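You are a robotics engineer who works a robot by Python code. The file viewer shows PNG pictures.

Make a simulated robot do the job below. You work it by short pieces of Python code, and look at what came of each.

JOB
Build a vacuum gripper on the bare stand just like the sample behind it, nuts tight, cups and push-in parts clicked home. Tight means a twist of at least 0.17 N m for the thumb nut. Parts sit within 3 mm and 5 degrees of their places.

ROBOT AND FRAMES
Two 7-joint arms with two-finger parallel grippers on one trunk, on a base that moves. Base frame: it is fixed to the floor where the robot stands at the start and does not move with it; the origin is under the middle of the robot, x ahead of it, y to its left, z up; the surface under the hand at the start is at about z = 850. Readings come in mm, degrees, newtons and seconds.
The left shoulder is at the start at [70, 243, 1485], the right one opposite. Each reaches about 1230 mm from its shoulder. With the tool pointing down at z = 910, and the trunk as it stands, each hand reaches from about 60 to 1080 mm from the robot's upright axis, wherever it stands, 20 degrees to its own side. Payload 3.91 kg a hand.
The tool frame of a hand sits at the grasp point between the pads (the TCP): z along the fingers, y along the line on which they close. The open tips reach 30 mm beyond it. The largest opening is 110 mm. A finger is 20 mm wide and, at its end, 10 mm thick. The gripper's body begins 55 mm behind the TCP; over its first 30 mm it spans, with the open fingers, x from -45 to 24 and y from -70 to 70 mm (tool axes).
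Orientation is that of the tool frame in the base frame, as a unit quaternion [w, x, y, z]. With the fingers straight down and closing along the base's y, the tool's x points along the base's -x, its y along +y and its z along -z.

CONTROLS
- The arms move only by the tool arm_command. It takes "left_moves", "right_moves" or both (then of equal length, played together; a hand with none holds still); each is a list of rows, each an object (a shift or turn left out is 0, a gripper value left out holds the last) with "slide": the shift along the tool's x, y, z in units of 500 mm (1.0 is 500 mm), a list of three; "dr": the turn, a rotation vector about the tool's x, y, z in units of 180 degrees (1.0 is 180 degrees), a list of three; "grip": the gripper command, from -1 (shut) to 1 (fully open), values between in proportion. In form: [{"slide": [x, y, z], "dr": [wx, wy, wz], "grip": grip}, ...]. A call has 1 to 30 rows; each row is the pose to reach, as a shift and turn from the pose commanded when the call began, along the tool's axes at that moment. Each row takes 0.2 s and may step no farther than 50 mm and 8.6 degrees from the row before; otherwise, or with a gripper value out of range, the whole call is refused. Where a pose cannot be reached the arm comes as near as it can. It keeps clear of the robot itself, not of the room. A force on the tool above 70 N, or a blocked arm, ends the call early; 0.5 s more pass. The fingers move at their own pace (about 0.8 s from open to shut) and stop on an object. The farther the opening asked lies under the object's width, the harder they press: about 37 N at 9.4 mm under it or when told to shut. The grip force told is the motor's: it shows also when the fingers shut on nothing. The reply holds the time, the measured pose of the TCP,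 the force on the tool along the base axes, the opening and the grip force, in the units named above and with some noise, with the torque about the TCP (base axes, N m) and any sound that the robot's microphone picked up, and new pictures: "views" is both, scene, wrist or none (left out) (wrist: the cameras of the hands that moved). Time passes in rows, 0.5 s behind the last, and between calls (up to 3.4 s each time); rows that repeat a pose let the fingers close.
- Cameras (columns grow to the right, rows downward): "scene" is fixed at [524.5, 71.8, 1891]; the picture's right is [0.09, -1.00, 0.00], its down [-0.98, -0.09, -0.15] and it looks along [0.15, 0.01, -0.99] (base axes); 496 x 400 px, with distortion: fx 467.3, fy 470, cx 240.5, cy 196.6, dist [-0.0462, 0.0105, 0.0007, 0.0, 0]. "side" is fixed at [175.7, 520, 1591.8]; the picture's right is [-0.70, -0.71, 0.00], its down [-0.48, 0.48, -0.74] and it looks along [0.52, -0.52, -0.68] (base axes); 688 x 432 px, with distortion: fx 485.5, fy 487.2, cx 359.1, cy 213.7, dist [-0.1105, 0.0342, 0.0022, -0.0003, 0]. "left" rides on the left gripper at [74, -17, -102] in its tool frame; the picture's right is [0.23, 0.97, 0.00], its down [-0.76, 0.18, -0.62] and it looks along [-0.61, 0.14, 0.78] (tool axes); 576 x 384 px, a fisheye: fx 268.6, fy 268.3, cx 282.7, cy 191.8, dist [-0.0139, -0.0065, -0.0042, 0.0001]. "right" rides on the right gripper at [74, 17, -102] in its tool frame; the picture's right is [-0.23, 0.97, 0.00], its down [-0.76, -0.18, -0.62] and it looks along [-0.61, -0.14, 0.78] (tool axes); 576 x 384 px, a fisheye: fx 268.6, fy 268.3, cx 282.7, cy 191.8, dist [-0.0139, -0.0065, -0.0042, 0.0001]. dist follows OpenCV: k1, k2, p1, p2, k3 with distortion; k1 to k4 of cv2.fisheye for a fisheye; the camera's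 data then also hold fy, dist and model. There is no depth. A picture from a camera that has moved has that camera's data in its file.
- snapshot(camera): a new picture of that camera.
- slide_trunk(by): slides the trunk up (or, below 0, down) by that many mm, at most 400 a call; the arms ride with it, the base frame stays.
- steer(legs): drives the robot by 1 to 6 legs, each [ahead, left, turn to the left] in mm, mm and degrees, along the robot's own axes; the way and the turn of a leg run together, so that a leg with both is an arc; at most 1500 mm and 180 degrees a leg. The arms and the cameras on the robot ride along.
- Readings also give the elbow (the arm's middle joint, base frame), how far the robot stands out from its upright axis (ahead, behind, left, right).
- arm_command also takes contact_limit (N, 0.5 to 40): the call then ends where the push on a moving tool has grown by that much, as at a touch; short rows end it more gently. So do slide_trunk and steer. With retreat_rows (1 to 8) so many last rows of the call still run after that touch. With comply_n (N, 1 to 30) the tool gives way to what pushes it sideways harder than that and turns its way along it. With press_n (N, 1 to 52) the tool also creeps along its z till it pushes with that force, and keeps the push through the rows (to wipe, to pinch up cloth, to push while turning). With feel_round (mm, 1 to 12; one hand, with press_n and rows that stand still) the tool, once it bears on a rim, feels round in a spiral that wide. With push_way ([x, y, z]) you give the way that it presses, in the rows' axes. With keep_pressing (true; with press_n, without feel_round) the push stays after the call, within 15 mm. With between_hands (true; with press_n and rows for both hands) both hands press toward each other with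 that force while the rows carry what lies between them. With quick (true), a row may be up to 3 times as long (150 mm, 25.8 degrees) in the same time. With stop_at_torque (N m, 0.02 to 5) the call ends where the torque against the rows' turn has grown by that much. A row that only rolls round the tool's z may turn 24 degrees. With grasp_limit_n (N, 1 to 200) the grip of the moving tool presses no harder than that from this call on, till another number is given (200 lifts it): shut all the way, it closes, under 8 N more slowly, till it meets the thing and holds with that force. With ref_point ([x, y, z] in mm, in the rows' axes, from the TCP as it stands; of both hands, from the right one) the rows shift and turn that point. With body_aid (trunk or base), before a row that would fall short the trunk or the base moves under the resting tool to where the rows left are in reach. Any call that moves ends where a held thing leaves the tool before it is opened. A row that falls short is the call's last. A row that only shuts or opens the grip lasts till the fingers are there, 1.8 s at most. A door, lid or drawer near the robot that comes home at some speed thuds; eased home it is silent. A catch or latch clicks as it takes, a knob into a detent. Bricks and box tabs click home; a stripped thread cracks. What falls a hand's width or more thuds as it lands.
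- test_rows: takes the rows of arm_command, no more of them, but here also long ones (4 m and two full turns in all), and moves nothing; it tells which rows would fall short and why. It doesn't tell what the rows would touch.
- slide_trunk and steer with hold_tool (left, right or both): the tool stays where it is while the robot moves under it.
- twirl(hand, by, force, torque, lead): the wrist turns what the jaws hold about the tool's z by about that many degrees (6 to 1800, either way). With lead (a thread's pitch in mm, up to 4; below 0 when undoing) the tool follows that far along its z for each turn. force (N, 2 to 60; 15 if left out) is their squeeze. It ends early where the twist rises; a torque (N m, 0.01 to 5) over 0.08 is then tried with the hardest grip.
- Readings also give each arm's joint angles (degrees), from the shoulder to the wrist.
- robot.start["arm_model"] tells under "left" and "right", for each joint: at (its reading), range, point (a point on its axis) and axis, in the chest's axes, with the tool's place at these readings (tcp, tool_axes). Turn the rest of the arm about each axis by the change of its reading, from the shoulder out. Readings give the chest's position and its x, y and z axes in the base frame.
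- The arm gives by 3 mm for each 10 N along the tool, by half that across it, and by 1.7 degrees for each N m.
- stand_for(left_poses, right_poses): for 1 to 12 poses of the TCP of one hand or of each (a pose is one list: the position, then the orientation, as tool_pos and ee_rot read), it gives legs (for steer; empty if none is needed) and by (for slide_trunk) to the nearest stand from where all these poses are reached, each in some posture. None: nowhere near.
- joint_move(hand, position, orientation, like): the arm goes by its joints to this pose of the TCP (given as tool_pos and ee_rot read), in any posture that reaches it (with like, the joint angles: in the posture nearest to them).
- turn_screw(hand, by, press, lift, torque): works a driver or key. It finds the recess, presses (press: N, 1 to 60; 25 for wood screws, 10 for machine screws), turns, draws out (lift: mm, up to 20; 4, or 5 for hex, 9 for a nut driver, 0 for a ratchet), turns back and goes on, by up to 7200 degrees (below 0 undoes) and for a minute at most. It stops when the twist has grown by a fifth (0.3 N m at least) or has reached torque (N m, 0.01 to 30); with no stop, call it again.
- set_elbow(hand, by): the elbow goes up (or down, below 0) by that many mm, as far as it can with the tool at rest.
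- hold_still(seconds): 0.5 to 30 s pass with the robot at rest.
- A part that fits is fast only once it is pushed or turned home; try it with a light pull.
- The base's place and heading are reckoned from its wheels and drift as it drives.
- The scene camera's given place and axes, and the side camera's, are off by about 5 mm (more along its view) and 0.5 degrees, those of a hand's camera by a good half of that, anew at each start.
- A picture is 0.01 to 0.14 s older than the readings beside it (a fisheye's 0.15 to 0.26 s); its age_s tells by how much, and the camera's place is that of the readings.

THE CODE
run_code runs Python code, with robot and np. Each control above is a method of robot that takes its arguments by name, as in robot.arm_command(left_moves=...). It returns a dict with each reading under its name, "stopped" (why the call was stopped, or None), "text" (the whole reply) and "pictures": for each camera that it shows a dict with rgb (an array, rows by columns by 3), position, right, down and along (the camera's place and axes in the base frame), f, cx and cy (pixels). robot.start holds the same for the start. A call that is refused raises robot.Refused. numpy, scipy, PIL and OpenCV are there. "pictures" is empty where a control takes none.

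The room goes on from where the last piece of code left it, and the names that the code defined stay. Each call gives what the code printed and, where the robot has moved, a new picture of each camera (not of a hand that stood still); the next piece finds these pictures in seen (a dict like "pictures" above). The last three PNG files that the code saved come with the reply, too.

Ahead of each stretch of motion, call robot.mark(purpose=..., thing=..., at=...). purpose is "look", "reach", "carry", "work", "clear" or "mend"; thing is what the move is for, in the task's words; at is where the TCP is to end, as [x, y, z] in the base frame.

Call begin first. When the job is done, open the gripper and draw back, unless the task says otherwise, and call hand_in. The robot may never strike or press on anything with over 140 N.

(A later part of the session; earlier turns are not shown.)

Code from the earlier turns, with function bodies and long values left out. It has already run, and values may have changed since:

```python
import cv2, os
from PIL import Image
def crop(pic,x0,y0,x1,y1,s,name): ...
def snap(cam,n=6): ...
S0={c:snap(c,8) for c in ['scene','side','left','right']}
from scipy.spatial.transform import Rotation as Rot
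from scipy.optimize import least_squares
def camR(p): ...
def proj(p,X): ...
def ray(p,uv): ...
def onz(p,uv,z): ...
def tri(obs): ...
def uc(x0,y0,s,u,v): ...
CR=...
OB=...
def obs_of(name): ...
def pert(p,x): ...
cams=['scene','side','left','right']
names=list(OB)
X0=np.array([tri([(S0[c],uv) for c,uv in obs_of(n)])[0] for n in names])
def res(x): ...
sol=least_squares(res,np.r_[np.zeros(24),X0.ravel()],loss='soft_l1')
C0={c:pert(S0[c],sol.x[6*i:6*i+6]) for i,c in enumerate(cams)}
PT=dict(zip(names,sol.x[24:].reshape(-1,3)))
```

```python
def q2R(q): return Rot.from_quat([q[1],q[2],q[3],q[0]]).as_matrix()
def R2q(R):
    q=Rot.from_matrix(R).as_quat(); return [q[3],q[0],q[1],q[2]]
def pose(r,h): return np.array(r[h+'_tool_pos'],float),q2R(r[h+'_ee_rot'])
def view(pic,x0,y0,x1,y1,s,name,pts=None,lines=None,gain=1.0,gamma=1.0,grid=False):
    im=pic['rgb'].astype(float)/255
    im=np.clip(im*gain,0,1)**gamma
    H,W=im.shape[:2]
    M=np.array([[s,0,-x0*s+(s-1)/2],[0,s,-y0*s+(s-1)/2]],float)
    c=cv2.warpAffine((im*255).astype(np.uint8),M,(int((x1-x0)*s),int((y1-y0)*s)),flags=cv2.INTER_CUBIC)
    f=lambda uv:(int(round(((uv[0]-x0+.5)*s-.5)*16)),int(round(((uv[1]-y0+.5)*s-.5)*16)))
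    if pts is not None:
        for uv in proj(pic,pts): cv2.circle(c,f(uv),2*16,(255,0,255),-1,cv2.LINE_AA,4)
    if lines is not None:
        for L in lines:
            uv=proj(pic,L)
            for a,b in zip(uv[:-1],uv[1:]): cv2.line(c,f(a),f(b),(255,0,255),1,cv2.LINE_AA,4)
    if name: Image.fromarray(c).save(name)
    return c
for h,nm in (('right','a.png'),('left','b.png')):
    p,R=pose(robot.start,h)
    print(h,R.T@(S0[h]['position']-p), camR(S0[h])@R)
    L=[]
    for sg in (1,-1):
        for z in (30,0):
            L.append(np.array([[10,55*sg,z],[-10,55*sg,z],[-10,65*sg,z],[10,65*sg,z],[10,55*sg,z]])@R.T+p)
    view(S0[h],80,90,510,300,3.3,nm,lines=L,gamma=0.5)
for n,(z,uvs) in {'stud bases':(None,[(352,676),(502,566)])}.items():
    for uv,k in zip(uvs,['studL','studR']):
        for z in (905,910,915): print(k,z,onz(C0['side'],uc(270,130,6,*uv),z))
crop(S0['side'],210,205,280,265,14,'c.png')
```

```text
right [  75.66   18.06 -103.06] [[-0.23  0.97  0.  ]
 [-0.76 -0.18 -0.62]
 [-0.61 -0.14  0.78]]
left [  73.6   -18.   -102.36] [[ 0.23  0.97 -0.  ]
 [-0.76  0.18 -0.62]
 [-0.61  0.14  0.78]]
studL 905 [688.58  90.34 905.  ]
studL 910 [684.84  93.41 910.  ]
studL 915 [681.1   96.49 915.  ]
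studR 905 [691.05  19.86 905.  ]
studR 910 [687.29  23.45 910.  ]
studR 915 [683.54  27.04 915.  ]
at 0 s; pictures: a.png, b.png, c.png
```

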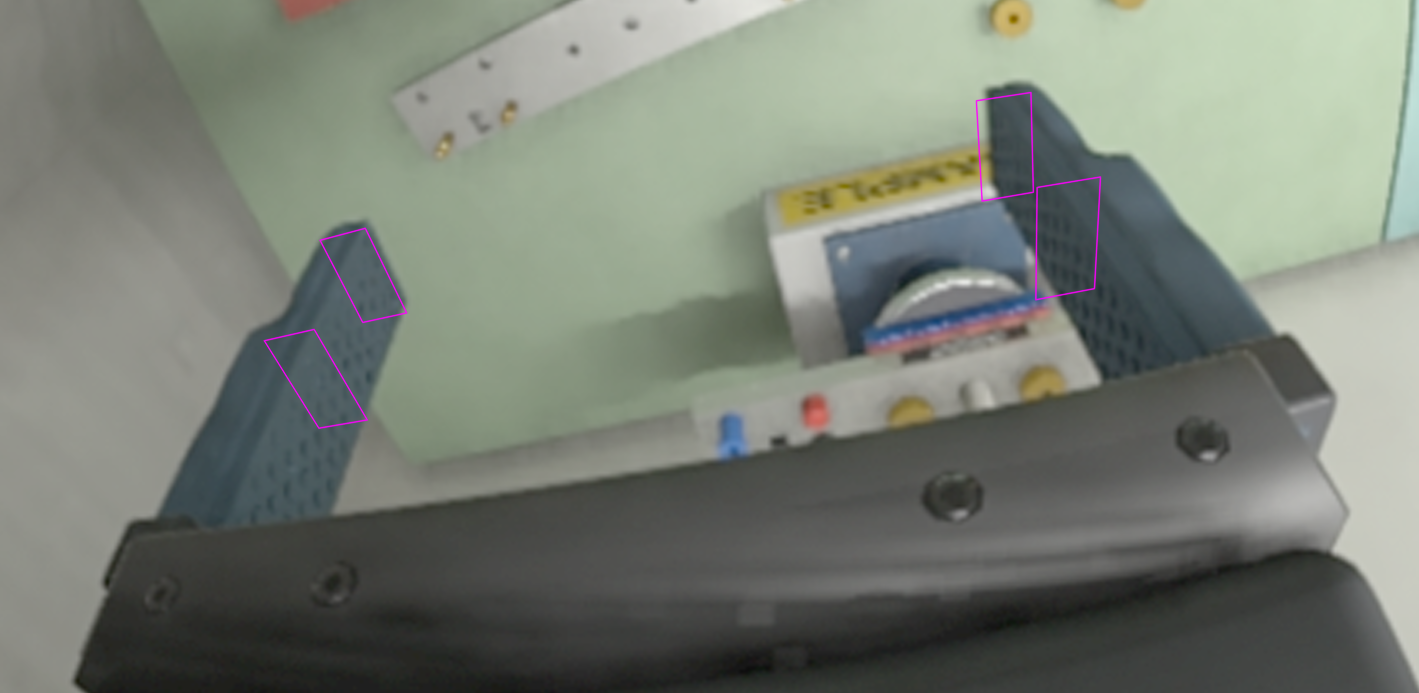

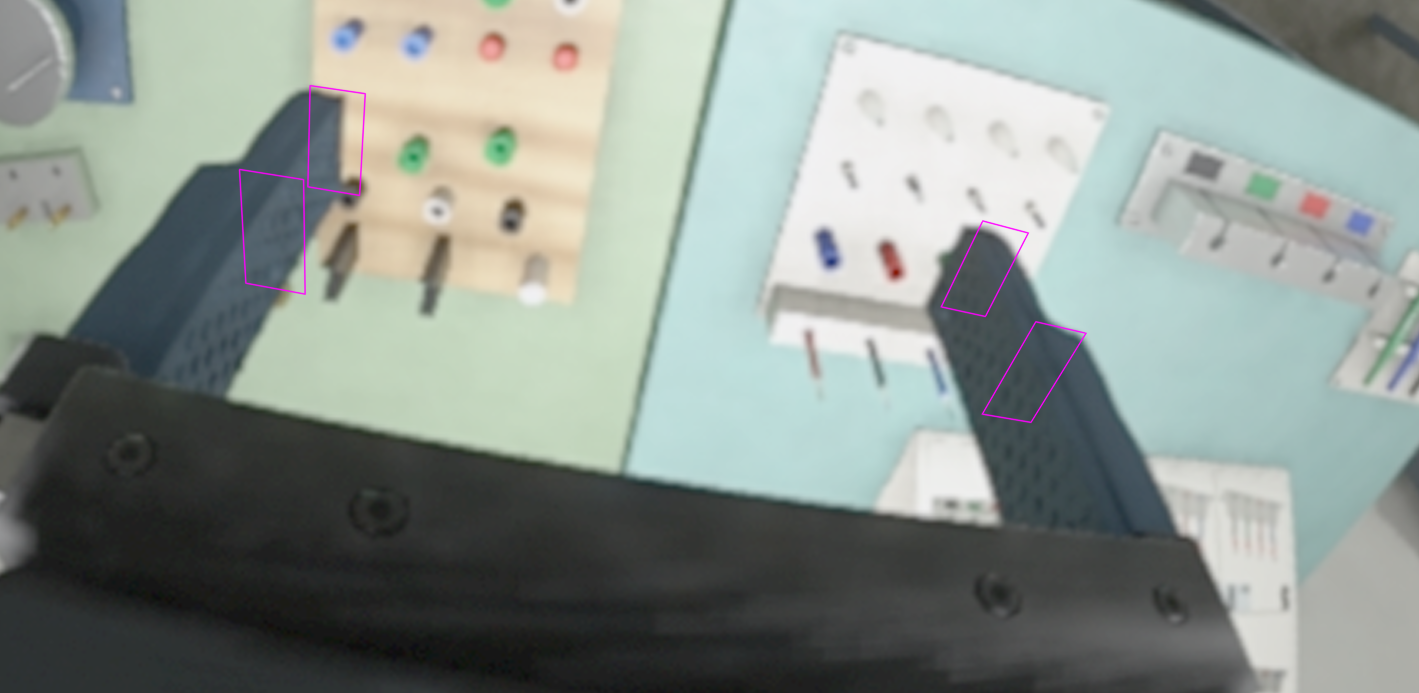

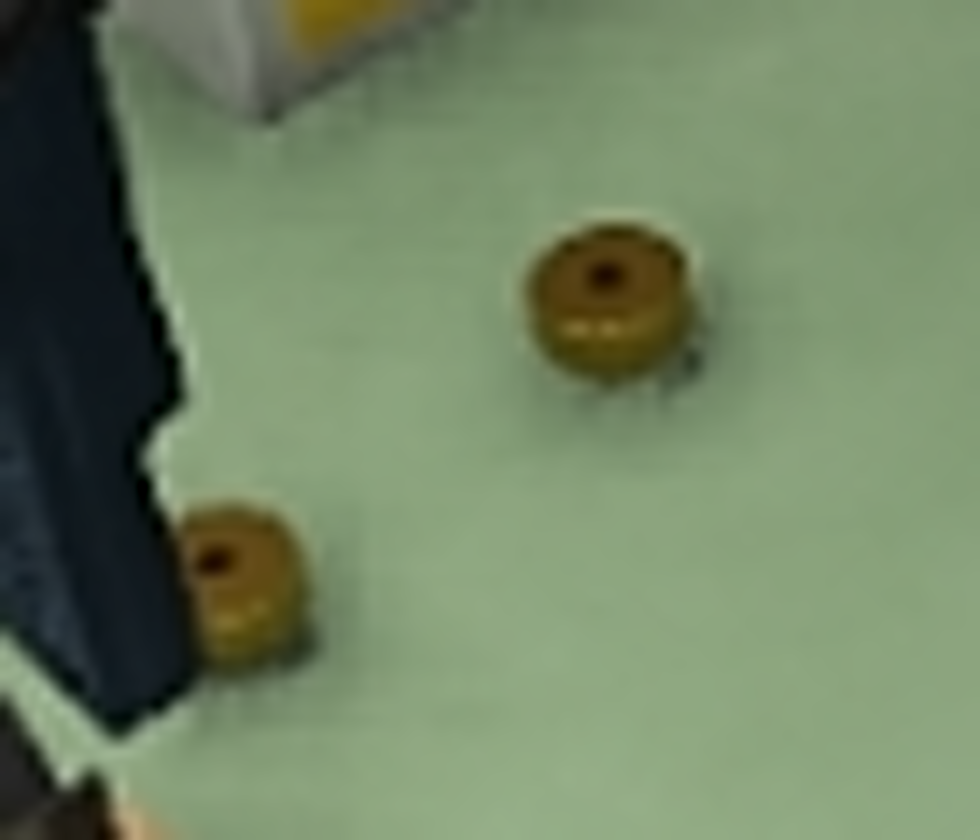

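```python
for i in range(4):
    r=robot.snapshot(camera='right'); p=r['pictures']['right']; print(p['position'],p['along']*1000,p['right']*1000)
print(r.keys())
def Rz(deg): return Rot.from_euler('z',deg,degrees=True).as_matrix()
RD=np.diag([-1.,1,-1])
def Rdown(yaw): return Rz(yaw)@RD
def gw(w): return float(np.clip(w/55.0-1,-1,1))
CMD={h:pose(robot.start,h) for h in ('left','right')}
GR={'left':1.0,'right':1.0}
def rows_from(h,poses,grips=None):
    p0,R0=CMD[h]; rows=[]
    for i,(p,R) in enumerate(poses):
        row={'slide':list(map(float,R0.T@(np.asarray(p)-p0)/500)),'dr':list(map(float,Rot.from_matrix(R0.T@R).as_rotvec()/np.pi))}
        if grips is not None and grips[i] is not None: row['grip']=float(grips[i])
        rows.append(row)
    return rows
def path(h,wps,R1=None,vmax=42,acc=14,rad=35,rot_span=(0,1),wmax=7.5,n=None,start=None):
    """rounded polyline from the commanded pose, trapezoid speed; returns poses and the share of the way"""
    p0,R0=start or CMD[h]; R1=R0 if R1 is None else R1
    W=[np.asarray(p0,float)]+[np.asarray(w,float) for w in wps]; pts=[W[0]]
    for i in range(1,len(W)-1):
        a,b,c=W[i-1],W[i],W[i+1]; la=np.linalg.norm(b-a); lc=np.linalg.norm(c-b)
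        rr=rad[i-1] if np.ndim(rad) else rad
        A=b+(a-b)/la*min(rr,la*(0.5 if i>1 else 0.9)); Cc=b+(c-b)/lc*min(rr,lc*(0.5 if i<len(W)-2 else 0.9))
        for t in np.linspace(0,1,15): pts.append((1-t)**2*A+2*t*(1-t)*b+t*t*Cc)
    pts.append(W[-1]); pts=np.array(pts)
    s=np.r_[0,np.cumsum(np.linalg.norm(np.diff(pts,axis=0),axis=1))]; L=s[-1]
    rv=Rot.from_matrix(R0.T@R1).as_rotvec(); ang=np.degrees(np.linalg.norm(rv))
    def prof(N):
        k=max(1.,vmax/acc); w=np.minimum(1,np.minimum(np.arange(1,N+1),np.arange(N,0,-1))/k); u=np.cumsum(w)/w.sum()
        f=np.clip((u-rot_span[0])/(rot_span[1]-rot_span[0]),0,1)
        return u,f,w
    N=n or 1
    while True:
        u,f,w=prof(N)
        if n or (w.sum()*vmax>=L and np.max(np.diff(np.r_[0,f]))*ang<=wmax): break
        N+=1
    poses=[(np.array([np.interp(x*L,s,pts[:,j]) for j in range(3)]),R0@Rot.from_rotvec(rv*g).as_matrix()) for x,g in zip(u,f)]
    return poses,u
LAST={}
def brief(r,h):
    p,R=pose(r,h); yaw=np.degrees(np.arctan2(-R[1,0],-R[0,0]))
    print(f"t={r['time']:.1f} {h} p={p} cmd={CMD[h][0]} yaw={yaw:.1f} z={R[:,2].round(3).tolist()} F={r[h+'_force']} T={r[h+'_torque']} w={r[h+'_grip_width']} gf={r[h+'_finger_force']} stop={r['stopped']}", {k:v for k,v in r.items() if 'sound' in k or 'heard' in k})
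def send(h,poses,grips=None,quiet=False,**kw):
    rows=rows_from(h,poses,grips)
    r=robot.arm_command(**{h+'_moves':rows},**kw)
    LAST['r']=r
    if r['stopped'] or kw.get('press_n') or kw.get('comply_n'): CMD[h]=pose(r,h)
    else: CMD[h]=(np.array(poses[-1][0],float),poses[-1][1])
    if grips is not None and grips[-1] is not None: GR[h]=grips[-1]
    if not quiet: brief(r,h)
    return r
def test(h,poses): print(robot.test_rows(**{h+'_moves':rows_from(h,poses)})['text'])
bl=(PT['blueL']+PT['blueR'])/2; d=PT['blueL']-PT['blueR']; yb=np.degrees(np.arctan2(-d[0],d[1])); print(bl,yb)
seq=[([667,-211,960],Rdown(3)),([667,-211,890],Rdown(3)),([686,58,1000],Rdown(3)),([686,58,940],Rdown(3))]
test('right',seq)
for y in (102,-78):
    test('right',seq+[([833,-65,960],Rdown((y+3)/2)),([833,-65,885],Rdown(y)),([686,58,1000],Rdown(y-9)),([686,58,955],Rdown(y-9))])
```

```text
[ 688.7  -10.9 1330.8] [ 607.3 -141.9 -781.7] [228.4 973.6   0.7]
[ 688.7  -10.9 1330.8] [ 607.3 -141.9 -781.7] [228.4 973.6   0.7]
[ 688.7  -10.9 1330.8] [ 607.3 -141.9 -781.7] [228.4 973.6   0.7]
[ 688.7  -10.9 1330.8] [ 607.3 -141.9 -781.7] [228.4 973.6   0.7]
dict_keys(['stopped', 'text', 'taken', 'pictures'])
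[ 667.26 -211.06  874.54] 3.004455733635293
every row is in reach
right hand would fall short: row 6, 7, 8 (row 6: joint 7 at its end (1 is at the shoulder); short by 74.0 mm and 50.0 degrees; another posture of the arm reaches the last pose; with body_aid the robot looks for a place from which the rows are in reach)
every row is in reach
at 0 s; pictures: scene, side
```

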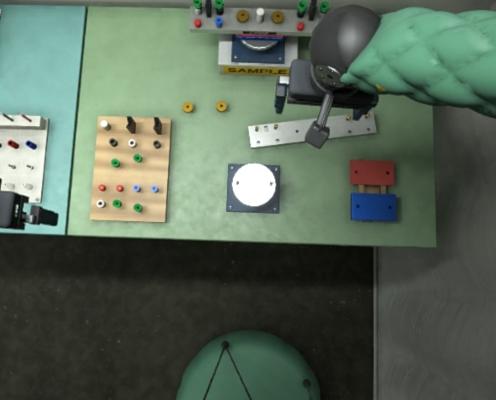

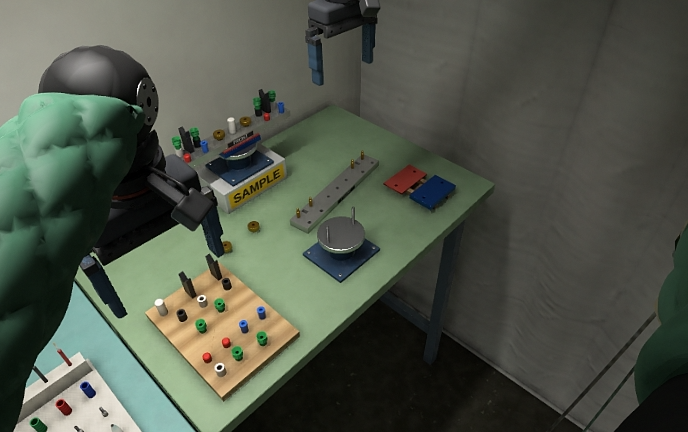

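```python
for uv in [(374,250),(374,320),(374,395)]: print(onz(C0['scene'],uv,0))
for uv in [(436,245),(433,120),(70,235)]: print(onz(C0['scene'],uv,851))
for uv in [(440,337),(550,424)]: print(onz(C0['side'],uv,0))
print(robot.start['text'])
```

```text
[ 614.66 -463.28    0.  ]
[ 339.16 -477.25    0.  ]
[  53.32 -492.82    0.  ]
[ 596.03 -362.75  851.  ]
[ 884.48 -348.13  851.  ]
[548.01 458.81 851.  ]
[ 694.26 -432.88    0.  ]
[ 211.86 -425.24    0.  ]
time: 0.0
left_tool_pos: [560.3, 426.4, 1216.6]
left_ee_rot: [0.0, 0.0, 1.0, -0.001]
left_force: [-0.3, -0.2, -0.1]
left_torque: [0.02, -0.04, 0.05]
left_grip_width: 110.1
left_finger_force: 0.0
left_joint angles: [32.0, 74.8, -34.8, 129.0, 78.4, -96.4, 46.7]
left_elbow: [180.3, 760.6, 1365.0]
right_tool_pos: [764.4, -28.6, 1227.7]
right_ee_rot: [0.0, -0.001, 1.0, 0.001]
right_force: [0.4, -0.4, 1.8]
right_torque: [0.01, -0.01, 0.0]
right_grip_width: 110.1
right_finger_force: 0.0
right_joint angles: [121.1, 15.5, -139.1, 101.6, -61.0, 49.4, -118.1]
right_elbow: [533.8, -360.9, 1732.8]
trunk travel left (down, up): [-930.0, 10.0]
robot x, y, heading: [-1.4, 0.2, 0.1]
stands out: [829.0, 270.0, 857.0, 446.0]
chest position: [12.4, 5.5, 1484.7]
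chest axes: [[1.0, 0.0, -0.0085], [0.0, 1.0, -0.0034], [0.0085, 0.0034, 1.0]]
at 0 s; pictures: none, as the robot has not moved
```

```python
AM=robot.start['arm_model']
def fk(h,q,r=None):
    r=r or LAST.get('r') or robot.start
    m=AM[h]; R=np.eye(3); t=np.zeros(3); pts=[]
    for i in range(7):
        a=np.array(m['axis'][i]); a=a/np.linalg.norm(a); p=np.array(m['point'][i])
        pts.append(R@p+t)
        Ri=Rot.from_rotvec(a*np.radians(q[i]-m['at'][i])).as_matrix()
        t=t+R@(p-Ri@p); R=R@Ri
    Cx=np.array(r['chest axes']).T; c=np.array(r['chest position'])
    return Cx@(R@np.array(m['tcp'])+t)+c, Cx@R@np.array(m['tool_axes']).T, np.array(pts)@Cx.T+c
def ikstep(h,q,p,R):
    q=np.array(q,float)
    for it in range(20):
        P_,R_,_=fk(h,q); e=np.r_[p-P_,200*Rot.from_matrix(R@R_.T).as_rotvec()]
        if np.linalg.norm(e)<0.05: break
        J=np.zeros((6,7))
        for i in range(7):
            dq=q.copy(); dq[i]+=0.01; a,b,_=fk(h,dq); J[:,i]=np.r_[a-P_,200*Rot.from_matrix(b@R_.T).as_rotvec()]/0.01
        q+=np.linalg.pinv(J)@e
    return q
def sim(h,poses,q=None,every=3):
    q=np.array((LAST.get('r') or robot.start)[h+'_joint angles']) if q is None else q
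    for i,(p,R) in enumerate(poses):
        q=ikstep(h,q,p,R)
        if i%every==0 or i==len(poses)-1: print(p.round(0),q.round(0),'elbow',fk(h,q)[2][3].round(0))
    return q
print(fk('right',AM['right']['at'])[0],fk('right',AM['right']['at'])[2][3])
ps,u=path('right',[[667,-211,890]],Rdown(3)); q=sim('right',ps)
# swivel range at the blue plate
def swivel(h,q,p,R):
    for sg in (1,-1):
        qq=q.copy()
        for k in range(40):
            P_,R_,_=fk(h,qq); J=np.zeros((6,7))
            for i in range(7):
                dq=qq.copy(); dq[i]+=0.01; a,b,_=fk(h,dq); J[:,i]=np.r_[a-P_,200*Rot.from_matrix(b@R_.T).as_rotvec()]/0.01
            nv=np.linalg.svd(J)[2][-1]
            if k==0: nv*=sg
            elif nv@prev<0: nv=-nv
            prev=nv; qq=ikstep(h,qq+nv*8,p,R)
            rg=np.array(AM[h]['range']); ok=np.all((qq>rg[:,0])&(qq<rg[:,1]))
            if k%2==0 or not ok: print(sg,qq.round(0),fk(h,qq)[2][3].round(0),ok)
            if not ok: break
swivel('right',q,*ps[-1])
view(S0['side'],330,0,688,432,2.6,'a.png',gamma=0.5)
view(S0['scene'],300,0,496,400,2.6,'b.png',gamma=0.6)
```

```text
[ 752.83  -31.93 1235.51] [ 536.15 -362.84 1733.92]
[ 761.  -35. 1216.] [ 119.   15. -139.  100.  -61.   49. -119.] elbow [ 544. -361. 1719.]
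[ 735.  -83. 1126.] [ 115.   16. -145.  103.  -68.   41. -117.] elbow [ 557. -375. 1682.]
[ 706. -138. 1025.] [ 110.   17. -152.  104.  -77.   33. -113.] elbow [ 573. -383. 1631.]
[ 677. -193.  924.] [ 103.   17. -159.  102.  -87.   24. -108.] elbow [ 586. -384. 1568.]
[ 667. -211.  890.] [ 100.   17. -161.  101.  -90.   22. -106.] elbow [ 590. -385. 1543.]
1 [  99.   20. -156.  101.  -93.   26. -106.] [ 581. -417. 1528.] False
-1 [ 101.   13. -165.  101.  -86.   18. -106.] [ 596. -352. 1555.] False
at 0 s; pictures: a.png, b.png
```

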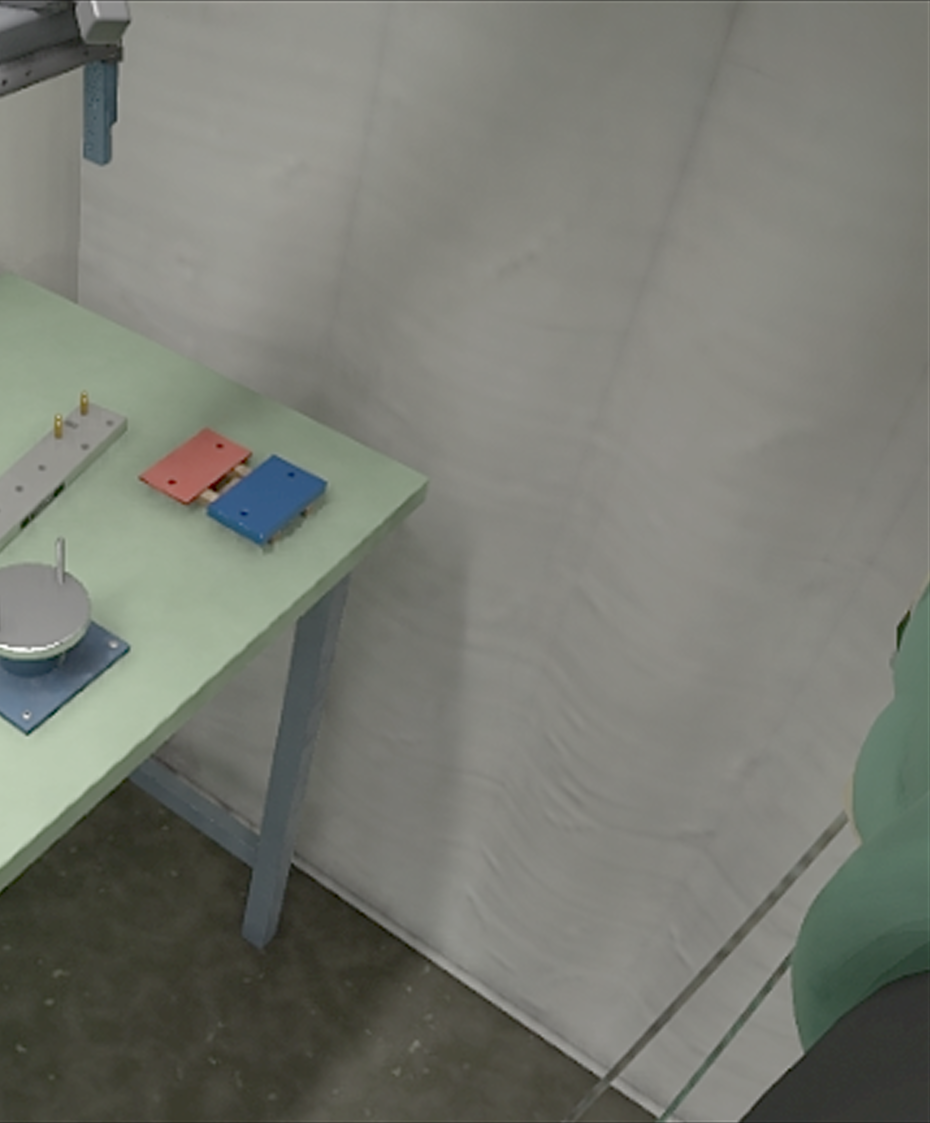

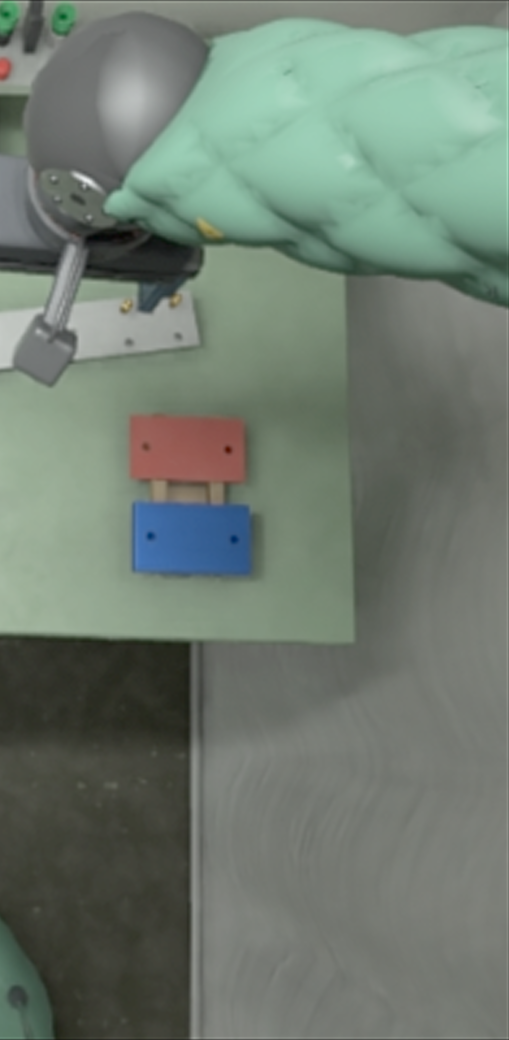

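```python
def jac(h,q):
    P_,R_,pts=fk(h,q); J=np.zeros((6,7))
    for i in range(7):
        dq=np.array(q,float); dq[i]+=0.01; a,b,_=fk(h,dq); J[:,i]=np.r_[a-P_,200*Rot.from_matrix(b@R_.T).as_rotvec()]/0.01
    return J
def fixj3(q,p,R,lim=-142):
    for k in range(30):
        if q[2]>=lim-0.3: break
        nv=np.linalg.svd(jac('right',q))[2][-1]; q=ikstep('right',q+nv/nv[2]*min(3,lim-q[2]),p,R)
    return q
for sh,dz in ((0,0),(200,0),(300,0),(400,0),(300,-200),(400,-200)):
    q=np.array(AM['right']['at']); st=CMD['right']; out=[]
    for tg,yw in (([667,-211,890],3),([746,-205,890],3),([686,58,950],3),([833,-65,885],-78),([686,58,955],-87),([800,400,900],3),([620,390,890],3)):
        tg=np.array(tg,float)-[0,sh,dz]
        ps,u=path('right',[tg],Rdown(yw),start=st,vmax=100,acc=100,wmax=30)
        for p,R in ps: q=fixj3(ikstep('right',q,p,R),p,R)
        st=ps[-1]; out.append(((fk('right',q)[2][3]+[0,sh,dz]).round(0).tolist(),q.round(0).tolist()))
    print(sh,dz)
    for o in out: print('   ',o)
```

```text
0 0
    ([545.0, -502.0, 1469.0], [92.0, 31.0, -142.0, 101.0, -101.0, 40.0, -109.0])
    ([559.0, -473.0, 1459.0], [90.0, 28.0, -140.0, 90.0, -90.0, 41.0, -121.0])
    ([609.0, -300.0, 1481.0], [92.0, 9.0, -133.0, 93.0, -90.0, 47.0, -99.0])
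    ([597.0, -348.0, 1414.0], [85.0, 14.0, -133.0, 72.0, -79.0, 46.0, -46.0])
    ([610.0, -286.0, 1501.0], [94.0, 7.0, -136.0, 94.0, -88.0, 44.0, -9.0])
    ([473.0, 66.0, 1295.0], [68.0, -31.0, -127.0, 16.0, -71.0, 65.0, -133.0])
    ([545.0, -2.0, 1382.0], [81.0, -23.0, -133.0, 62.0, -78.0, 52.0, -99.0])
200 0
    ([443.0, -435.0, 1467.0], [92.0, 49.0, -142.0, 98.0, -98.0, 40.0, -131.0])
    ([477.0, -399.0, 1455.0], [90.0, 44.0, -139.0, 87.0, -87.0, 41.0, -141.0])
    ([560.0, -274.0, 1493.0], [94.0, 28.0, -137.0, 102.0, -97.0, 45.0, -108.0])
    ([547.0, -291.0, 1418.0], [85.0, 30.0, -132.0, 76.0, -82.0, 46.0, -58.0])
    ([560.0, -273.0, 1499.0], [95.0, 28.0, -137.0, 102.0, -96.0, 45.0, -18.0])
    ([593.0, 39.0, 1368.0], [80.0, -5.0, -125.0, 59.0, -81.0, 56.0, -118.0])
    ([604.0, 20.0, 1416.0], [85.0, -4.0, -132.0, 87.0, -93.0, 48.0, -90.0])
300 0
    ([394.0, -376.0, 1466.0], [92.0, 56.0, -142.0, 93.0, -92.0, 39.0, -145.0])
    ([437.0, -339.0, 1451.0], [89.0, 50.0, -138.0, 83.0, -83.0, 41.0, -153.0])
    ([520.0, -244.0, 1503.0], [96.0, 36.0, -140.0, 103.0, -97.0, 44.0, -116.0])
    ([519.0, -239.0, 1425.0], [86.0, 36.0, -134.0, 74.0, -79.0, 45.0, -67.0])
    ([523.0, -237.0, 1515.0], [97.0, 35.0, -142.0, 103.0, -96.0, 43.0, -26.0])
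    ([605.0, 58.0, 1399.0], [83.0, 3.0, -129.0, 69.0, -82.0, 51.0, -117.0])
    ([610.0, 48.0, 1445.0], [89.0, 4.0, -137.0, 95.0, -97.0, 44.0, -88.0])
400 0
    ([356.0, -302.0, 1462.0], [91.0, 61.0, -142.0, 86.0, -85.0, 40.0, -160.0])
    ([407.0, -264.0, 1444.0], [88.0, 54.0, -137.0, 76.0, -76.0, 42.0, -167.0])
    ([471.0, -206.0, 1507.0], [97.0, 45.0, -142.0, 102.0, -95.0, 43.0, -126.0])
    ([493.0, -175.0, 1426.0], [85.0, 41.0, -135.0, 70.0, -74.0, 44.0, -78.0])
    ([469.0, -208.0, 1510.0], [98.0, 45.0, -142.0, 102.0, -95.0, 43.0, -36.0])
    ([601.0, 76.0, 1416.0], [85.0, 12.0, -130.0, 76.0, -84.0, 49.0, -119.0])
    ([602.0, 59.0, 1455.0], [90.0, 13.0, -139.0, 101.0, -102.0, 42.0, -90.0])
300 -200
    ([304.0, -427.0, 1349.0], [112.0, 66.0, -142.0, 106.0, -90.0, 57.0, -147.0])
    ([369.0, -389.0, 1354.0], [108.0, 58.0, -139.0, 96.0, -82.0, 56.0, -152.0])
    ([460.0, -297.0, 1411.0], [112.0, 44.0, -135.0, 114.0, -86.0, 57.0, -120.0])
    ([484.0, -284.0, 1360.0], [104.0, 42.0, -136.0, 88.0, -76.0, 54.0, -65.0])
    ([464.0, -280.0, 1440.0], [115.0, 41.0, -140.0, 114.0, -84.0, 53.0, -31.0])
    ([607.0, 6.0, 1332.0], [97.0, 9.0, -123.0, 83.0, -78.0, 60.0, -114.0])
    ([599.0, -12.0, 1377.0], [102.0, 11.0, -127.0, 108.0, -88.0, 53.0, -91.0])
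400 -200
    ([258.0, -348.0, 1333.0], [113.0, 72.0, -142.0, 99.0, -87.0, 59.0, -160.0])
    ([334.0, -312.0, 1343.0], [108.0, 63.0, -140.0, 89.0, -80.0, 57.0, -164.0])
    ([398.0, -257.0, 1401.0], [114.0, 53.0, -138.0, 112.0, -87.0, 58.0, -130.0])
    ([449.0, -223.0, 1354.0], [104.0, 47.0, -138.0, 84.0, -74.0, 55.0, -75.0])
    ([402.0, -248.0, 1421.0], [117.0, 51.0, -142.0, 113.0, -85.0, 56.0, -41.0])
    ([592.0, 25.0, 1348.0], [99.0, 17.0, -125.0, 89.0, -79.0, 58.0, -117.0])
    ([577.0, -3.0, 1388.0], [104.0, 20.0, -131.0, 114.0, -92.0, 52.0, -94.0])
at 0 s; pictures: none, as the robot has not moved
```

```python
view(S0['left'],280,0,576,330,3.6,'a.png',gamma=0.5)
for uv in [(551,161),(472,262),(308,55)]: print('table',onz(S0['left'],uv,851))
for uv in [(440,85),(500,97),(540,130),(560,170),(520,265),(400,20),(470,50),(500,70)]: print('floor',uv,onz(S0['left'],uv,0))
for uv in [(2,240),(2,398),(120,398)]: print('scene floor',onz(C0['scene'],uv,0))
```

```text
table [ 529.92 1306.56  851.  ]
table [1020.02 1274.62  851.  ]
table [549.9  467.27 851.  ]
floor (440, 85) [ 574.62 1323.1     0.  ]
floor (500, 97) [ 441.98 1820.51    0.  ]
floor (540, 130) [ 449.83 2468.37    0.  ]
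floor (560, 170) [ 619.76 3254.37    0.  ]
floor (520, 265) [2028.88 4140.89    0.  ]
floor (400, 20) [334.96 960.48   0.  ]
floor (470, 50) [ 291.42 1431.45    0.  ]
floor (500, 70) [ 283.22 1721.68    0.  ]
scene floor [ 523.74 1052.      0.  ]
scene floor [-88.18 961.84   0.  ]
scene floor [-42.39 495.84   0.  ]
at 0 s; pictures: a.png
```

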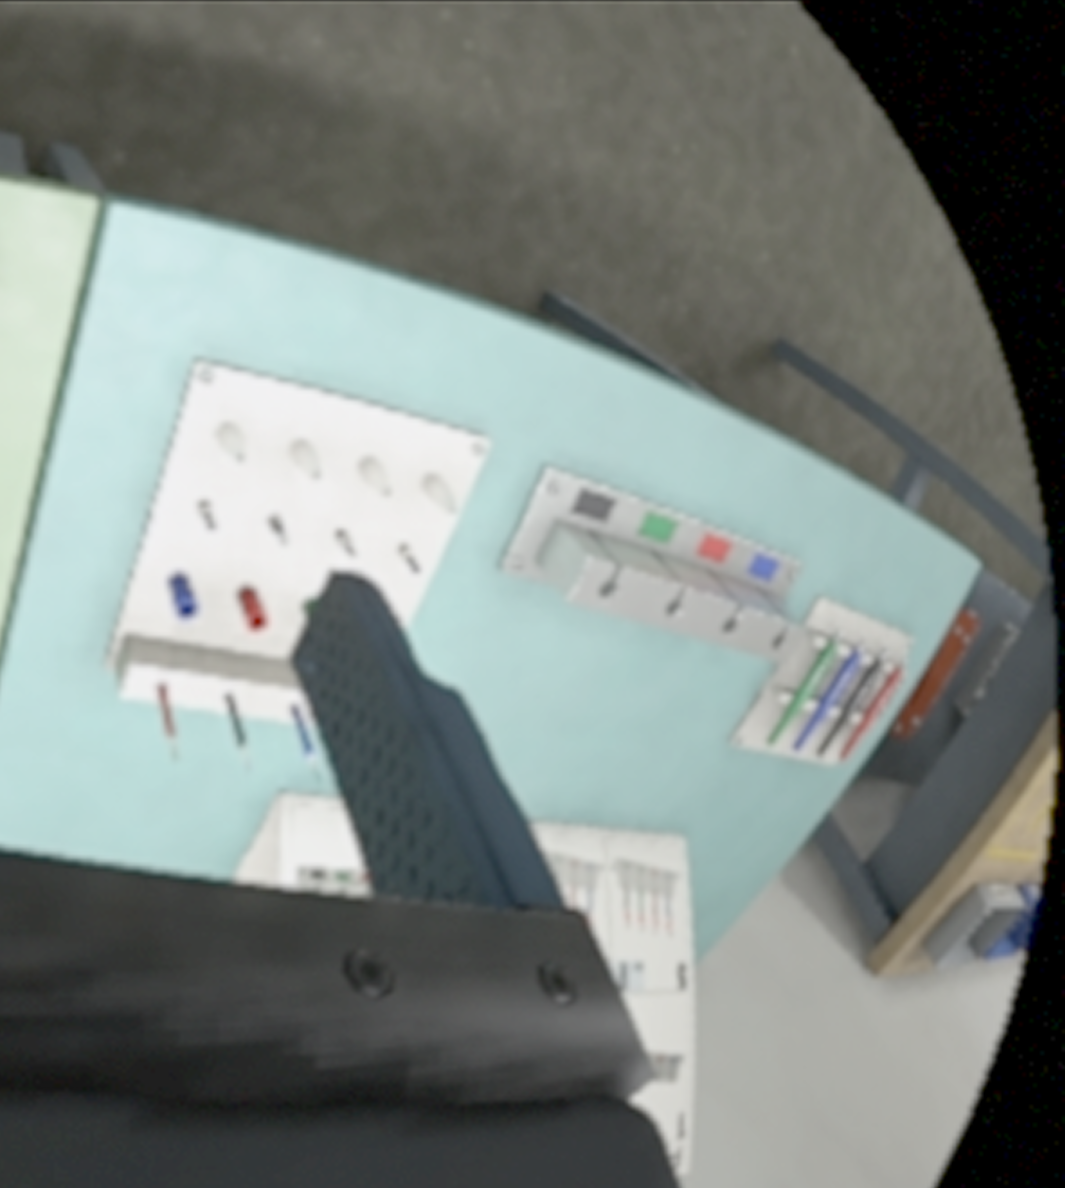

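```python
robot.mark(purpose='reach',thing='blue plate (side step, away from the wall)',at=[764,371,1228])
r=robot.steer(legs=[[0,400,0]]); LAST['r']=r
print(r['text'])
for h in CMD: CMD[h]=pose(r,h)
```

```text
time: 3.5
left_tool_pos: [562.1, 819.7, 1217.4]
left_ee_rot: [-0.001, 0.003, 1.0, 0.0]
left_force: [0.3, 0.8, -0.9]
left_torque: [-0.02, 0.03, 0.0]
left_grip_width: 110.1
left_finger_force: 0.0
left_joint angles: [32.1, 74.6, -34.8, 129.0, 78.4, -96.6, 46.8]
left_elbow: [186.0, 1156.2, 1364.2]
right_tool_pos: [763.7, 365.7, 1228.6]
right_ee_rot: [-0.001, 0.004, 1.0, 0.0]
right_force: [0.3, -0.7, 1.0]
right_torque: [-0.03, 0.03, 0.0]
right_grip_width: 110.1
right_finger_force: 0.0
right_joint angles: [121.1, 15.6, -139.1, 101.6, -60.9, 49.5, -118.2]
right_elbow: [537.2, 32.1, 1732.7]
trunk travel left (down, up): [-930.0, 10.0]
robot x, y, heading: [-1.2, 403.1, -0.3]
stands out: [829.0, 270.0, 855.0, 449.0]
chest position: [13.0, 403.7, 1484.5]
chest axes: [[1.0, -0.0045, -0.0086], [0.0045, 1.0, -0.0021], [0.0086, 0.0021, 1.0]]
at 3 s; pictures: scene, right, left, side
```

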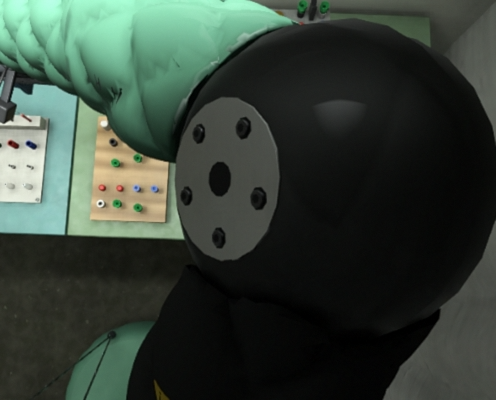

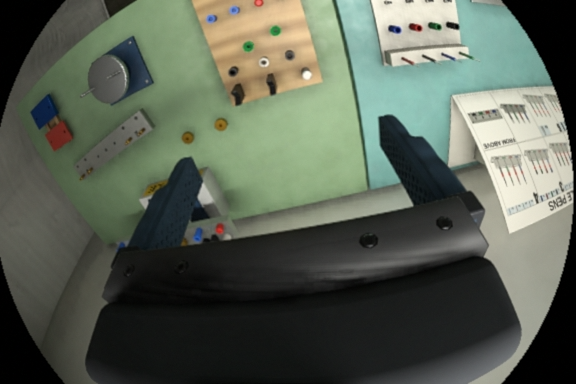

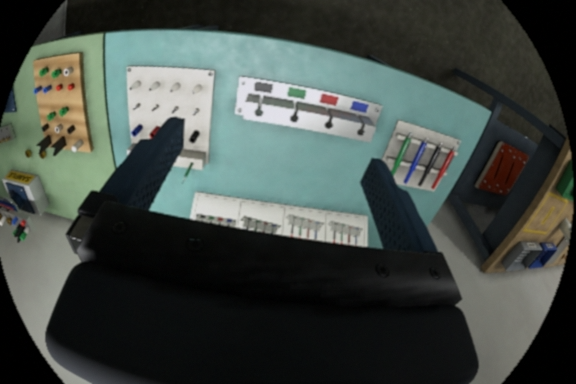

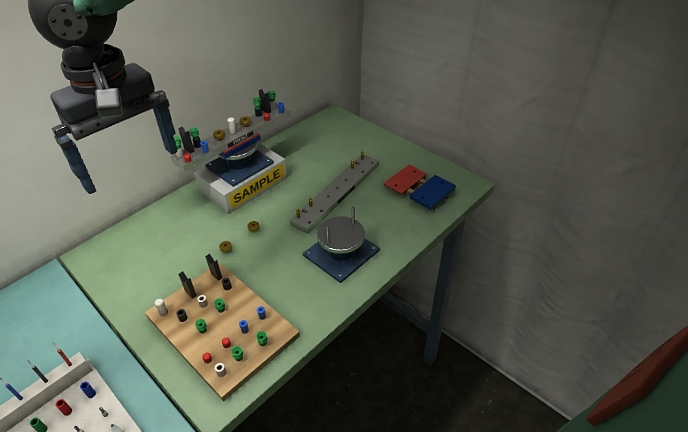

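```python
S1={c:snap(c,8) for c in ['scene','side','right']}
for h in ('right','left'):
    p,R=pose(r,h); print(h,R.T@(seen[h]['position']-p), (camR(seen[h])@R).round(4).tolist())
print(S1['right']['position'],seen['right']['position'])
view(S1['side'],160,80,300,180,10,'a.png',gamma=0.6)
view(S1['scene'],280,0,345,35,14,'b.png',gamma=0.6)
view(S1['right'],170,0,340,150,7,'c.png',gamma=0.7)
```

```text
right [  72.73   15.22 -102.25] [[-0.2236, 0.9747, -0.0013], [-0.7628, -0.1758, -0.6223], [-0.6067, -0.1381, 0.7828]]
left [  72.8   -17.44 -102.55] [[0.2271, 0.9739, 0.0008], [-0.7623, 0.1783, -0.6221], [-0.606, 0.1407, 0.7829]]
[ 691.3  381.5 1331. ] [ 691.3  381.5 1331. ]
at 3 s; pictures: a.png, b.png, c.png
```

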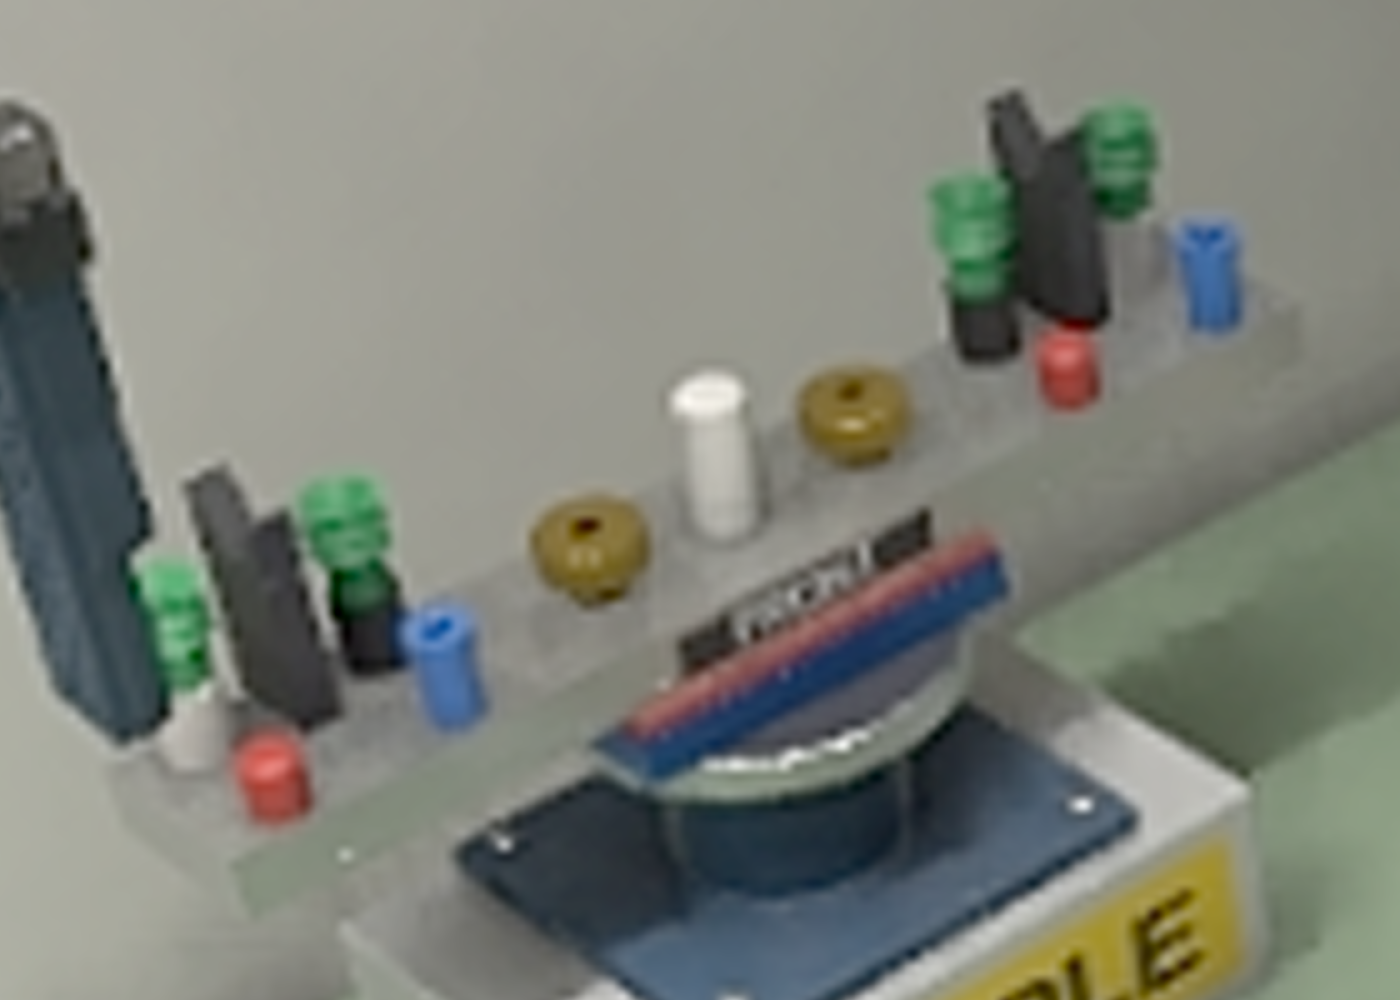

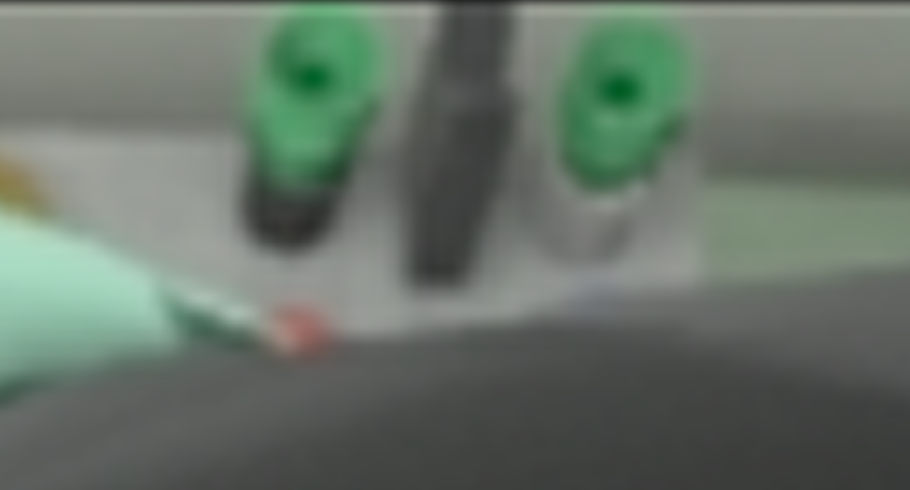

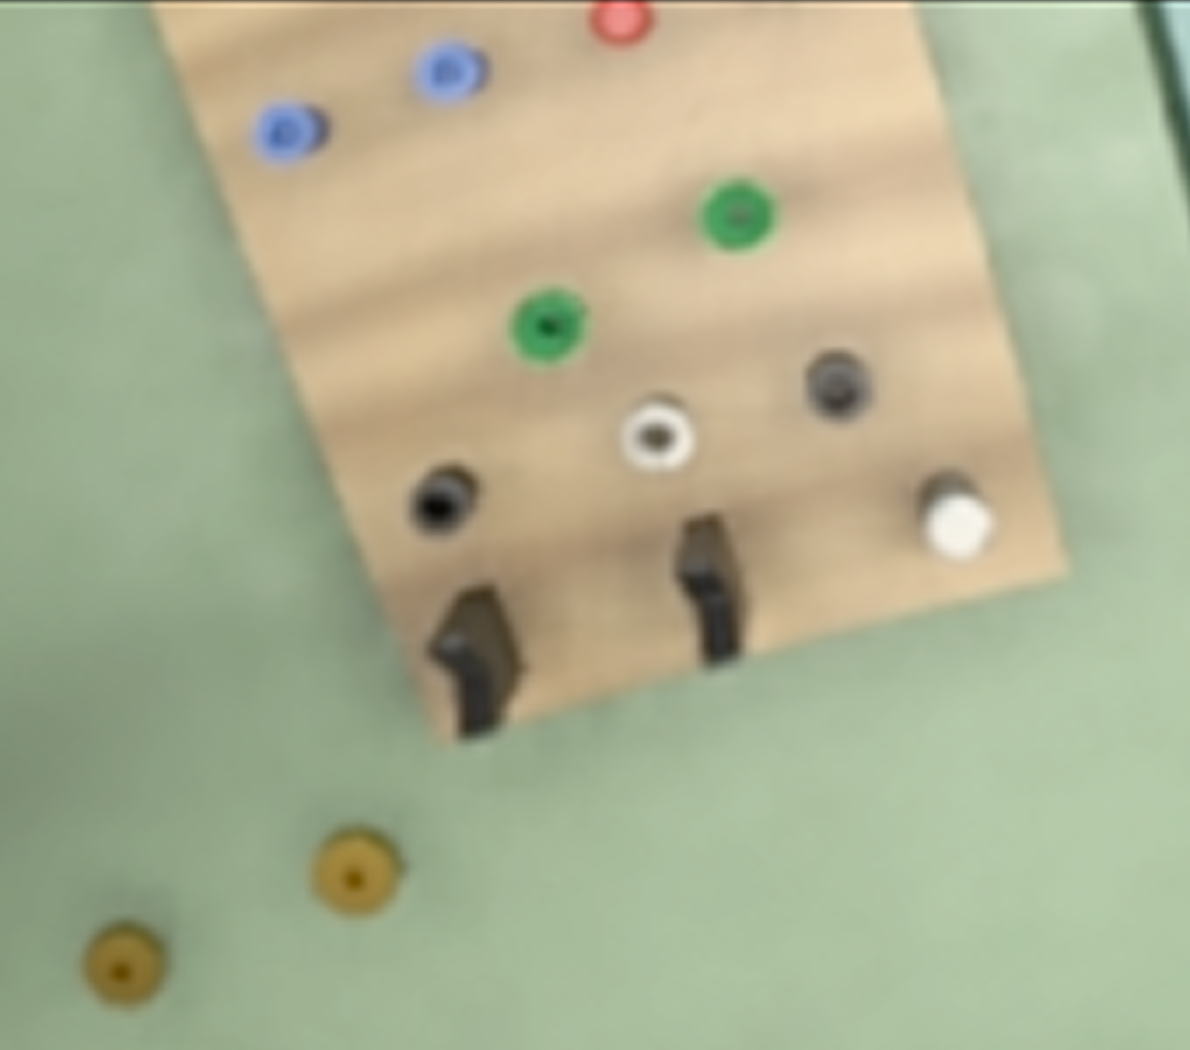

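```python
MOUNT={'right':(np.array([74.,17,-102]),camR(dict(right=[-0.2262,0.9741,0],down=[-0.7622,-0.177,-0.6226],along=[-0.6065,-0.1408,0.7825]))),
       'left':(np.array([74.,-17,-102]),camR(dict(right=[0.2262,0.9741,0],down=[-0.7622,0.177,-0.6226],along=[-0.6065,0.1408,0.7825])))}
def campose(pic,h='right'):
    t,M=MOUNT[h]; R=camR(pic).T@M; return np.asarray(pic['position'])-R@t,R
def yawof(R): return np.degrees(np.arctan2(-R[1,0],-R[0,0]))
def showpose(pic):
    p,R=campose(pic); print('cam-derived',p,'yaw %.2f'%yawof(R),'z',R[:,2].round(4).tolist(),'minus cmd',p-CMD['right'][0])
showpose(S0['right']); showpose(S1['right'])
CMD['right']=campose(S1['right'])
robot.mark(purpose='reach',thing='blue plate',at=[667,-211,896])
ps,u=path('right',[[712,60,1080]],Rdown(-87.3),vmax=34,wmax=8.3)
print(len(ps)); test('right',ps)
r=send('right',ps,grips=[gw(110+(69-110)*x) for x in u],views='wrist')
print(r['right_joint angles'],r['right_elbow'],r['stands out'])
showpose(r['pictures']['right'])
V={}
V['st1']=snap('right',6); showpose(V['st1'])
view(V['st1'],170,0,420,230,5,'a.png',gamma=0.7)
```

```text
cam-derived [ 762.81  -28.03 1228.9 ] yaw -0.13 z [0.0015, 0.0003, -1.0] minus cmd [  -0.89 -393.73    0.3 ]
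cam-derived [ 764.99  364.24 1228.82] yaw -0.30 z [-0.0022, 0.0013, -1.0] minus cmd [ 1.29 -1.46  0.22]
13
every row is in reach
t=7.2 right p=[ 709.1   62.6 1081.9] cmd=[ 712.   60. 1080.] yaw=-87.3 z=[-0.0, 0.003, -1.0] F=[-0.5, -1.0, 0.2] T=[-0.01, -0.01, 0.0] w=69.0 gf=0.0 stop=None {}
[98.0, 54.6, -124.1, 108.1, -94.5, 62.1, -39.7] [407.1, -268.1, 1511.4] [778.0, 270.0, 854.0, 762.0]
cam-derived [ 708.48   60.78 1082.39] yaw -87.41 z [-0.0027, 0.0007, -1.0] minus cmd [-3.52  0.78  2.39]
cam-derived [ 708.48   60.78 1082.39] yaw -87.41 z [-0.0027, 0.0007, -1.0] minus cmd [-3.52  0.78  2.39]
at 7 s; pictures: scene, right, side, a.png
```

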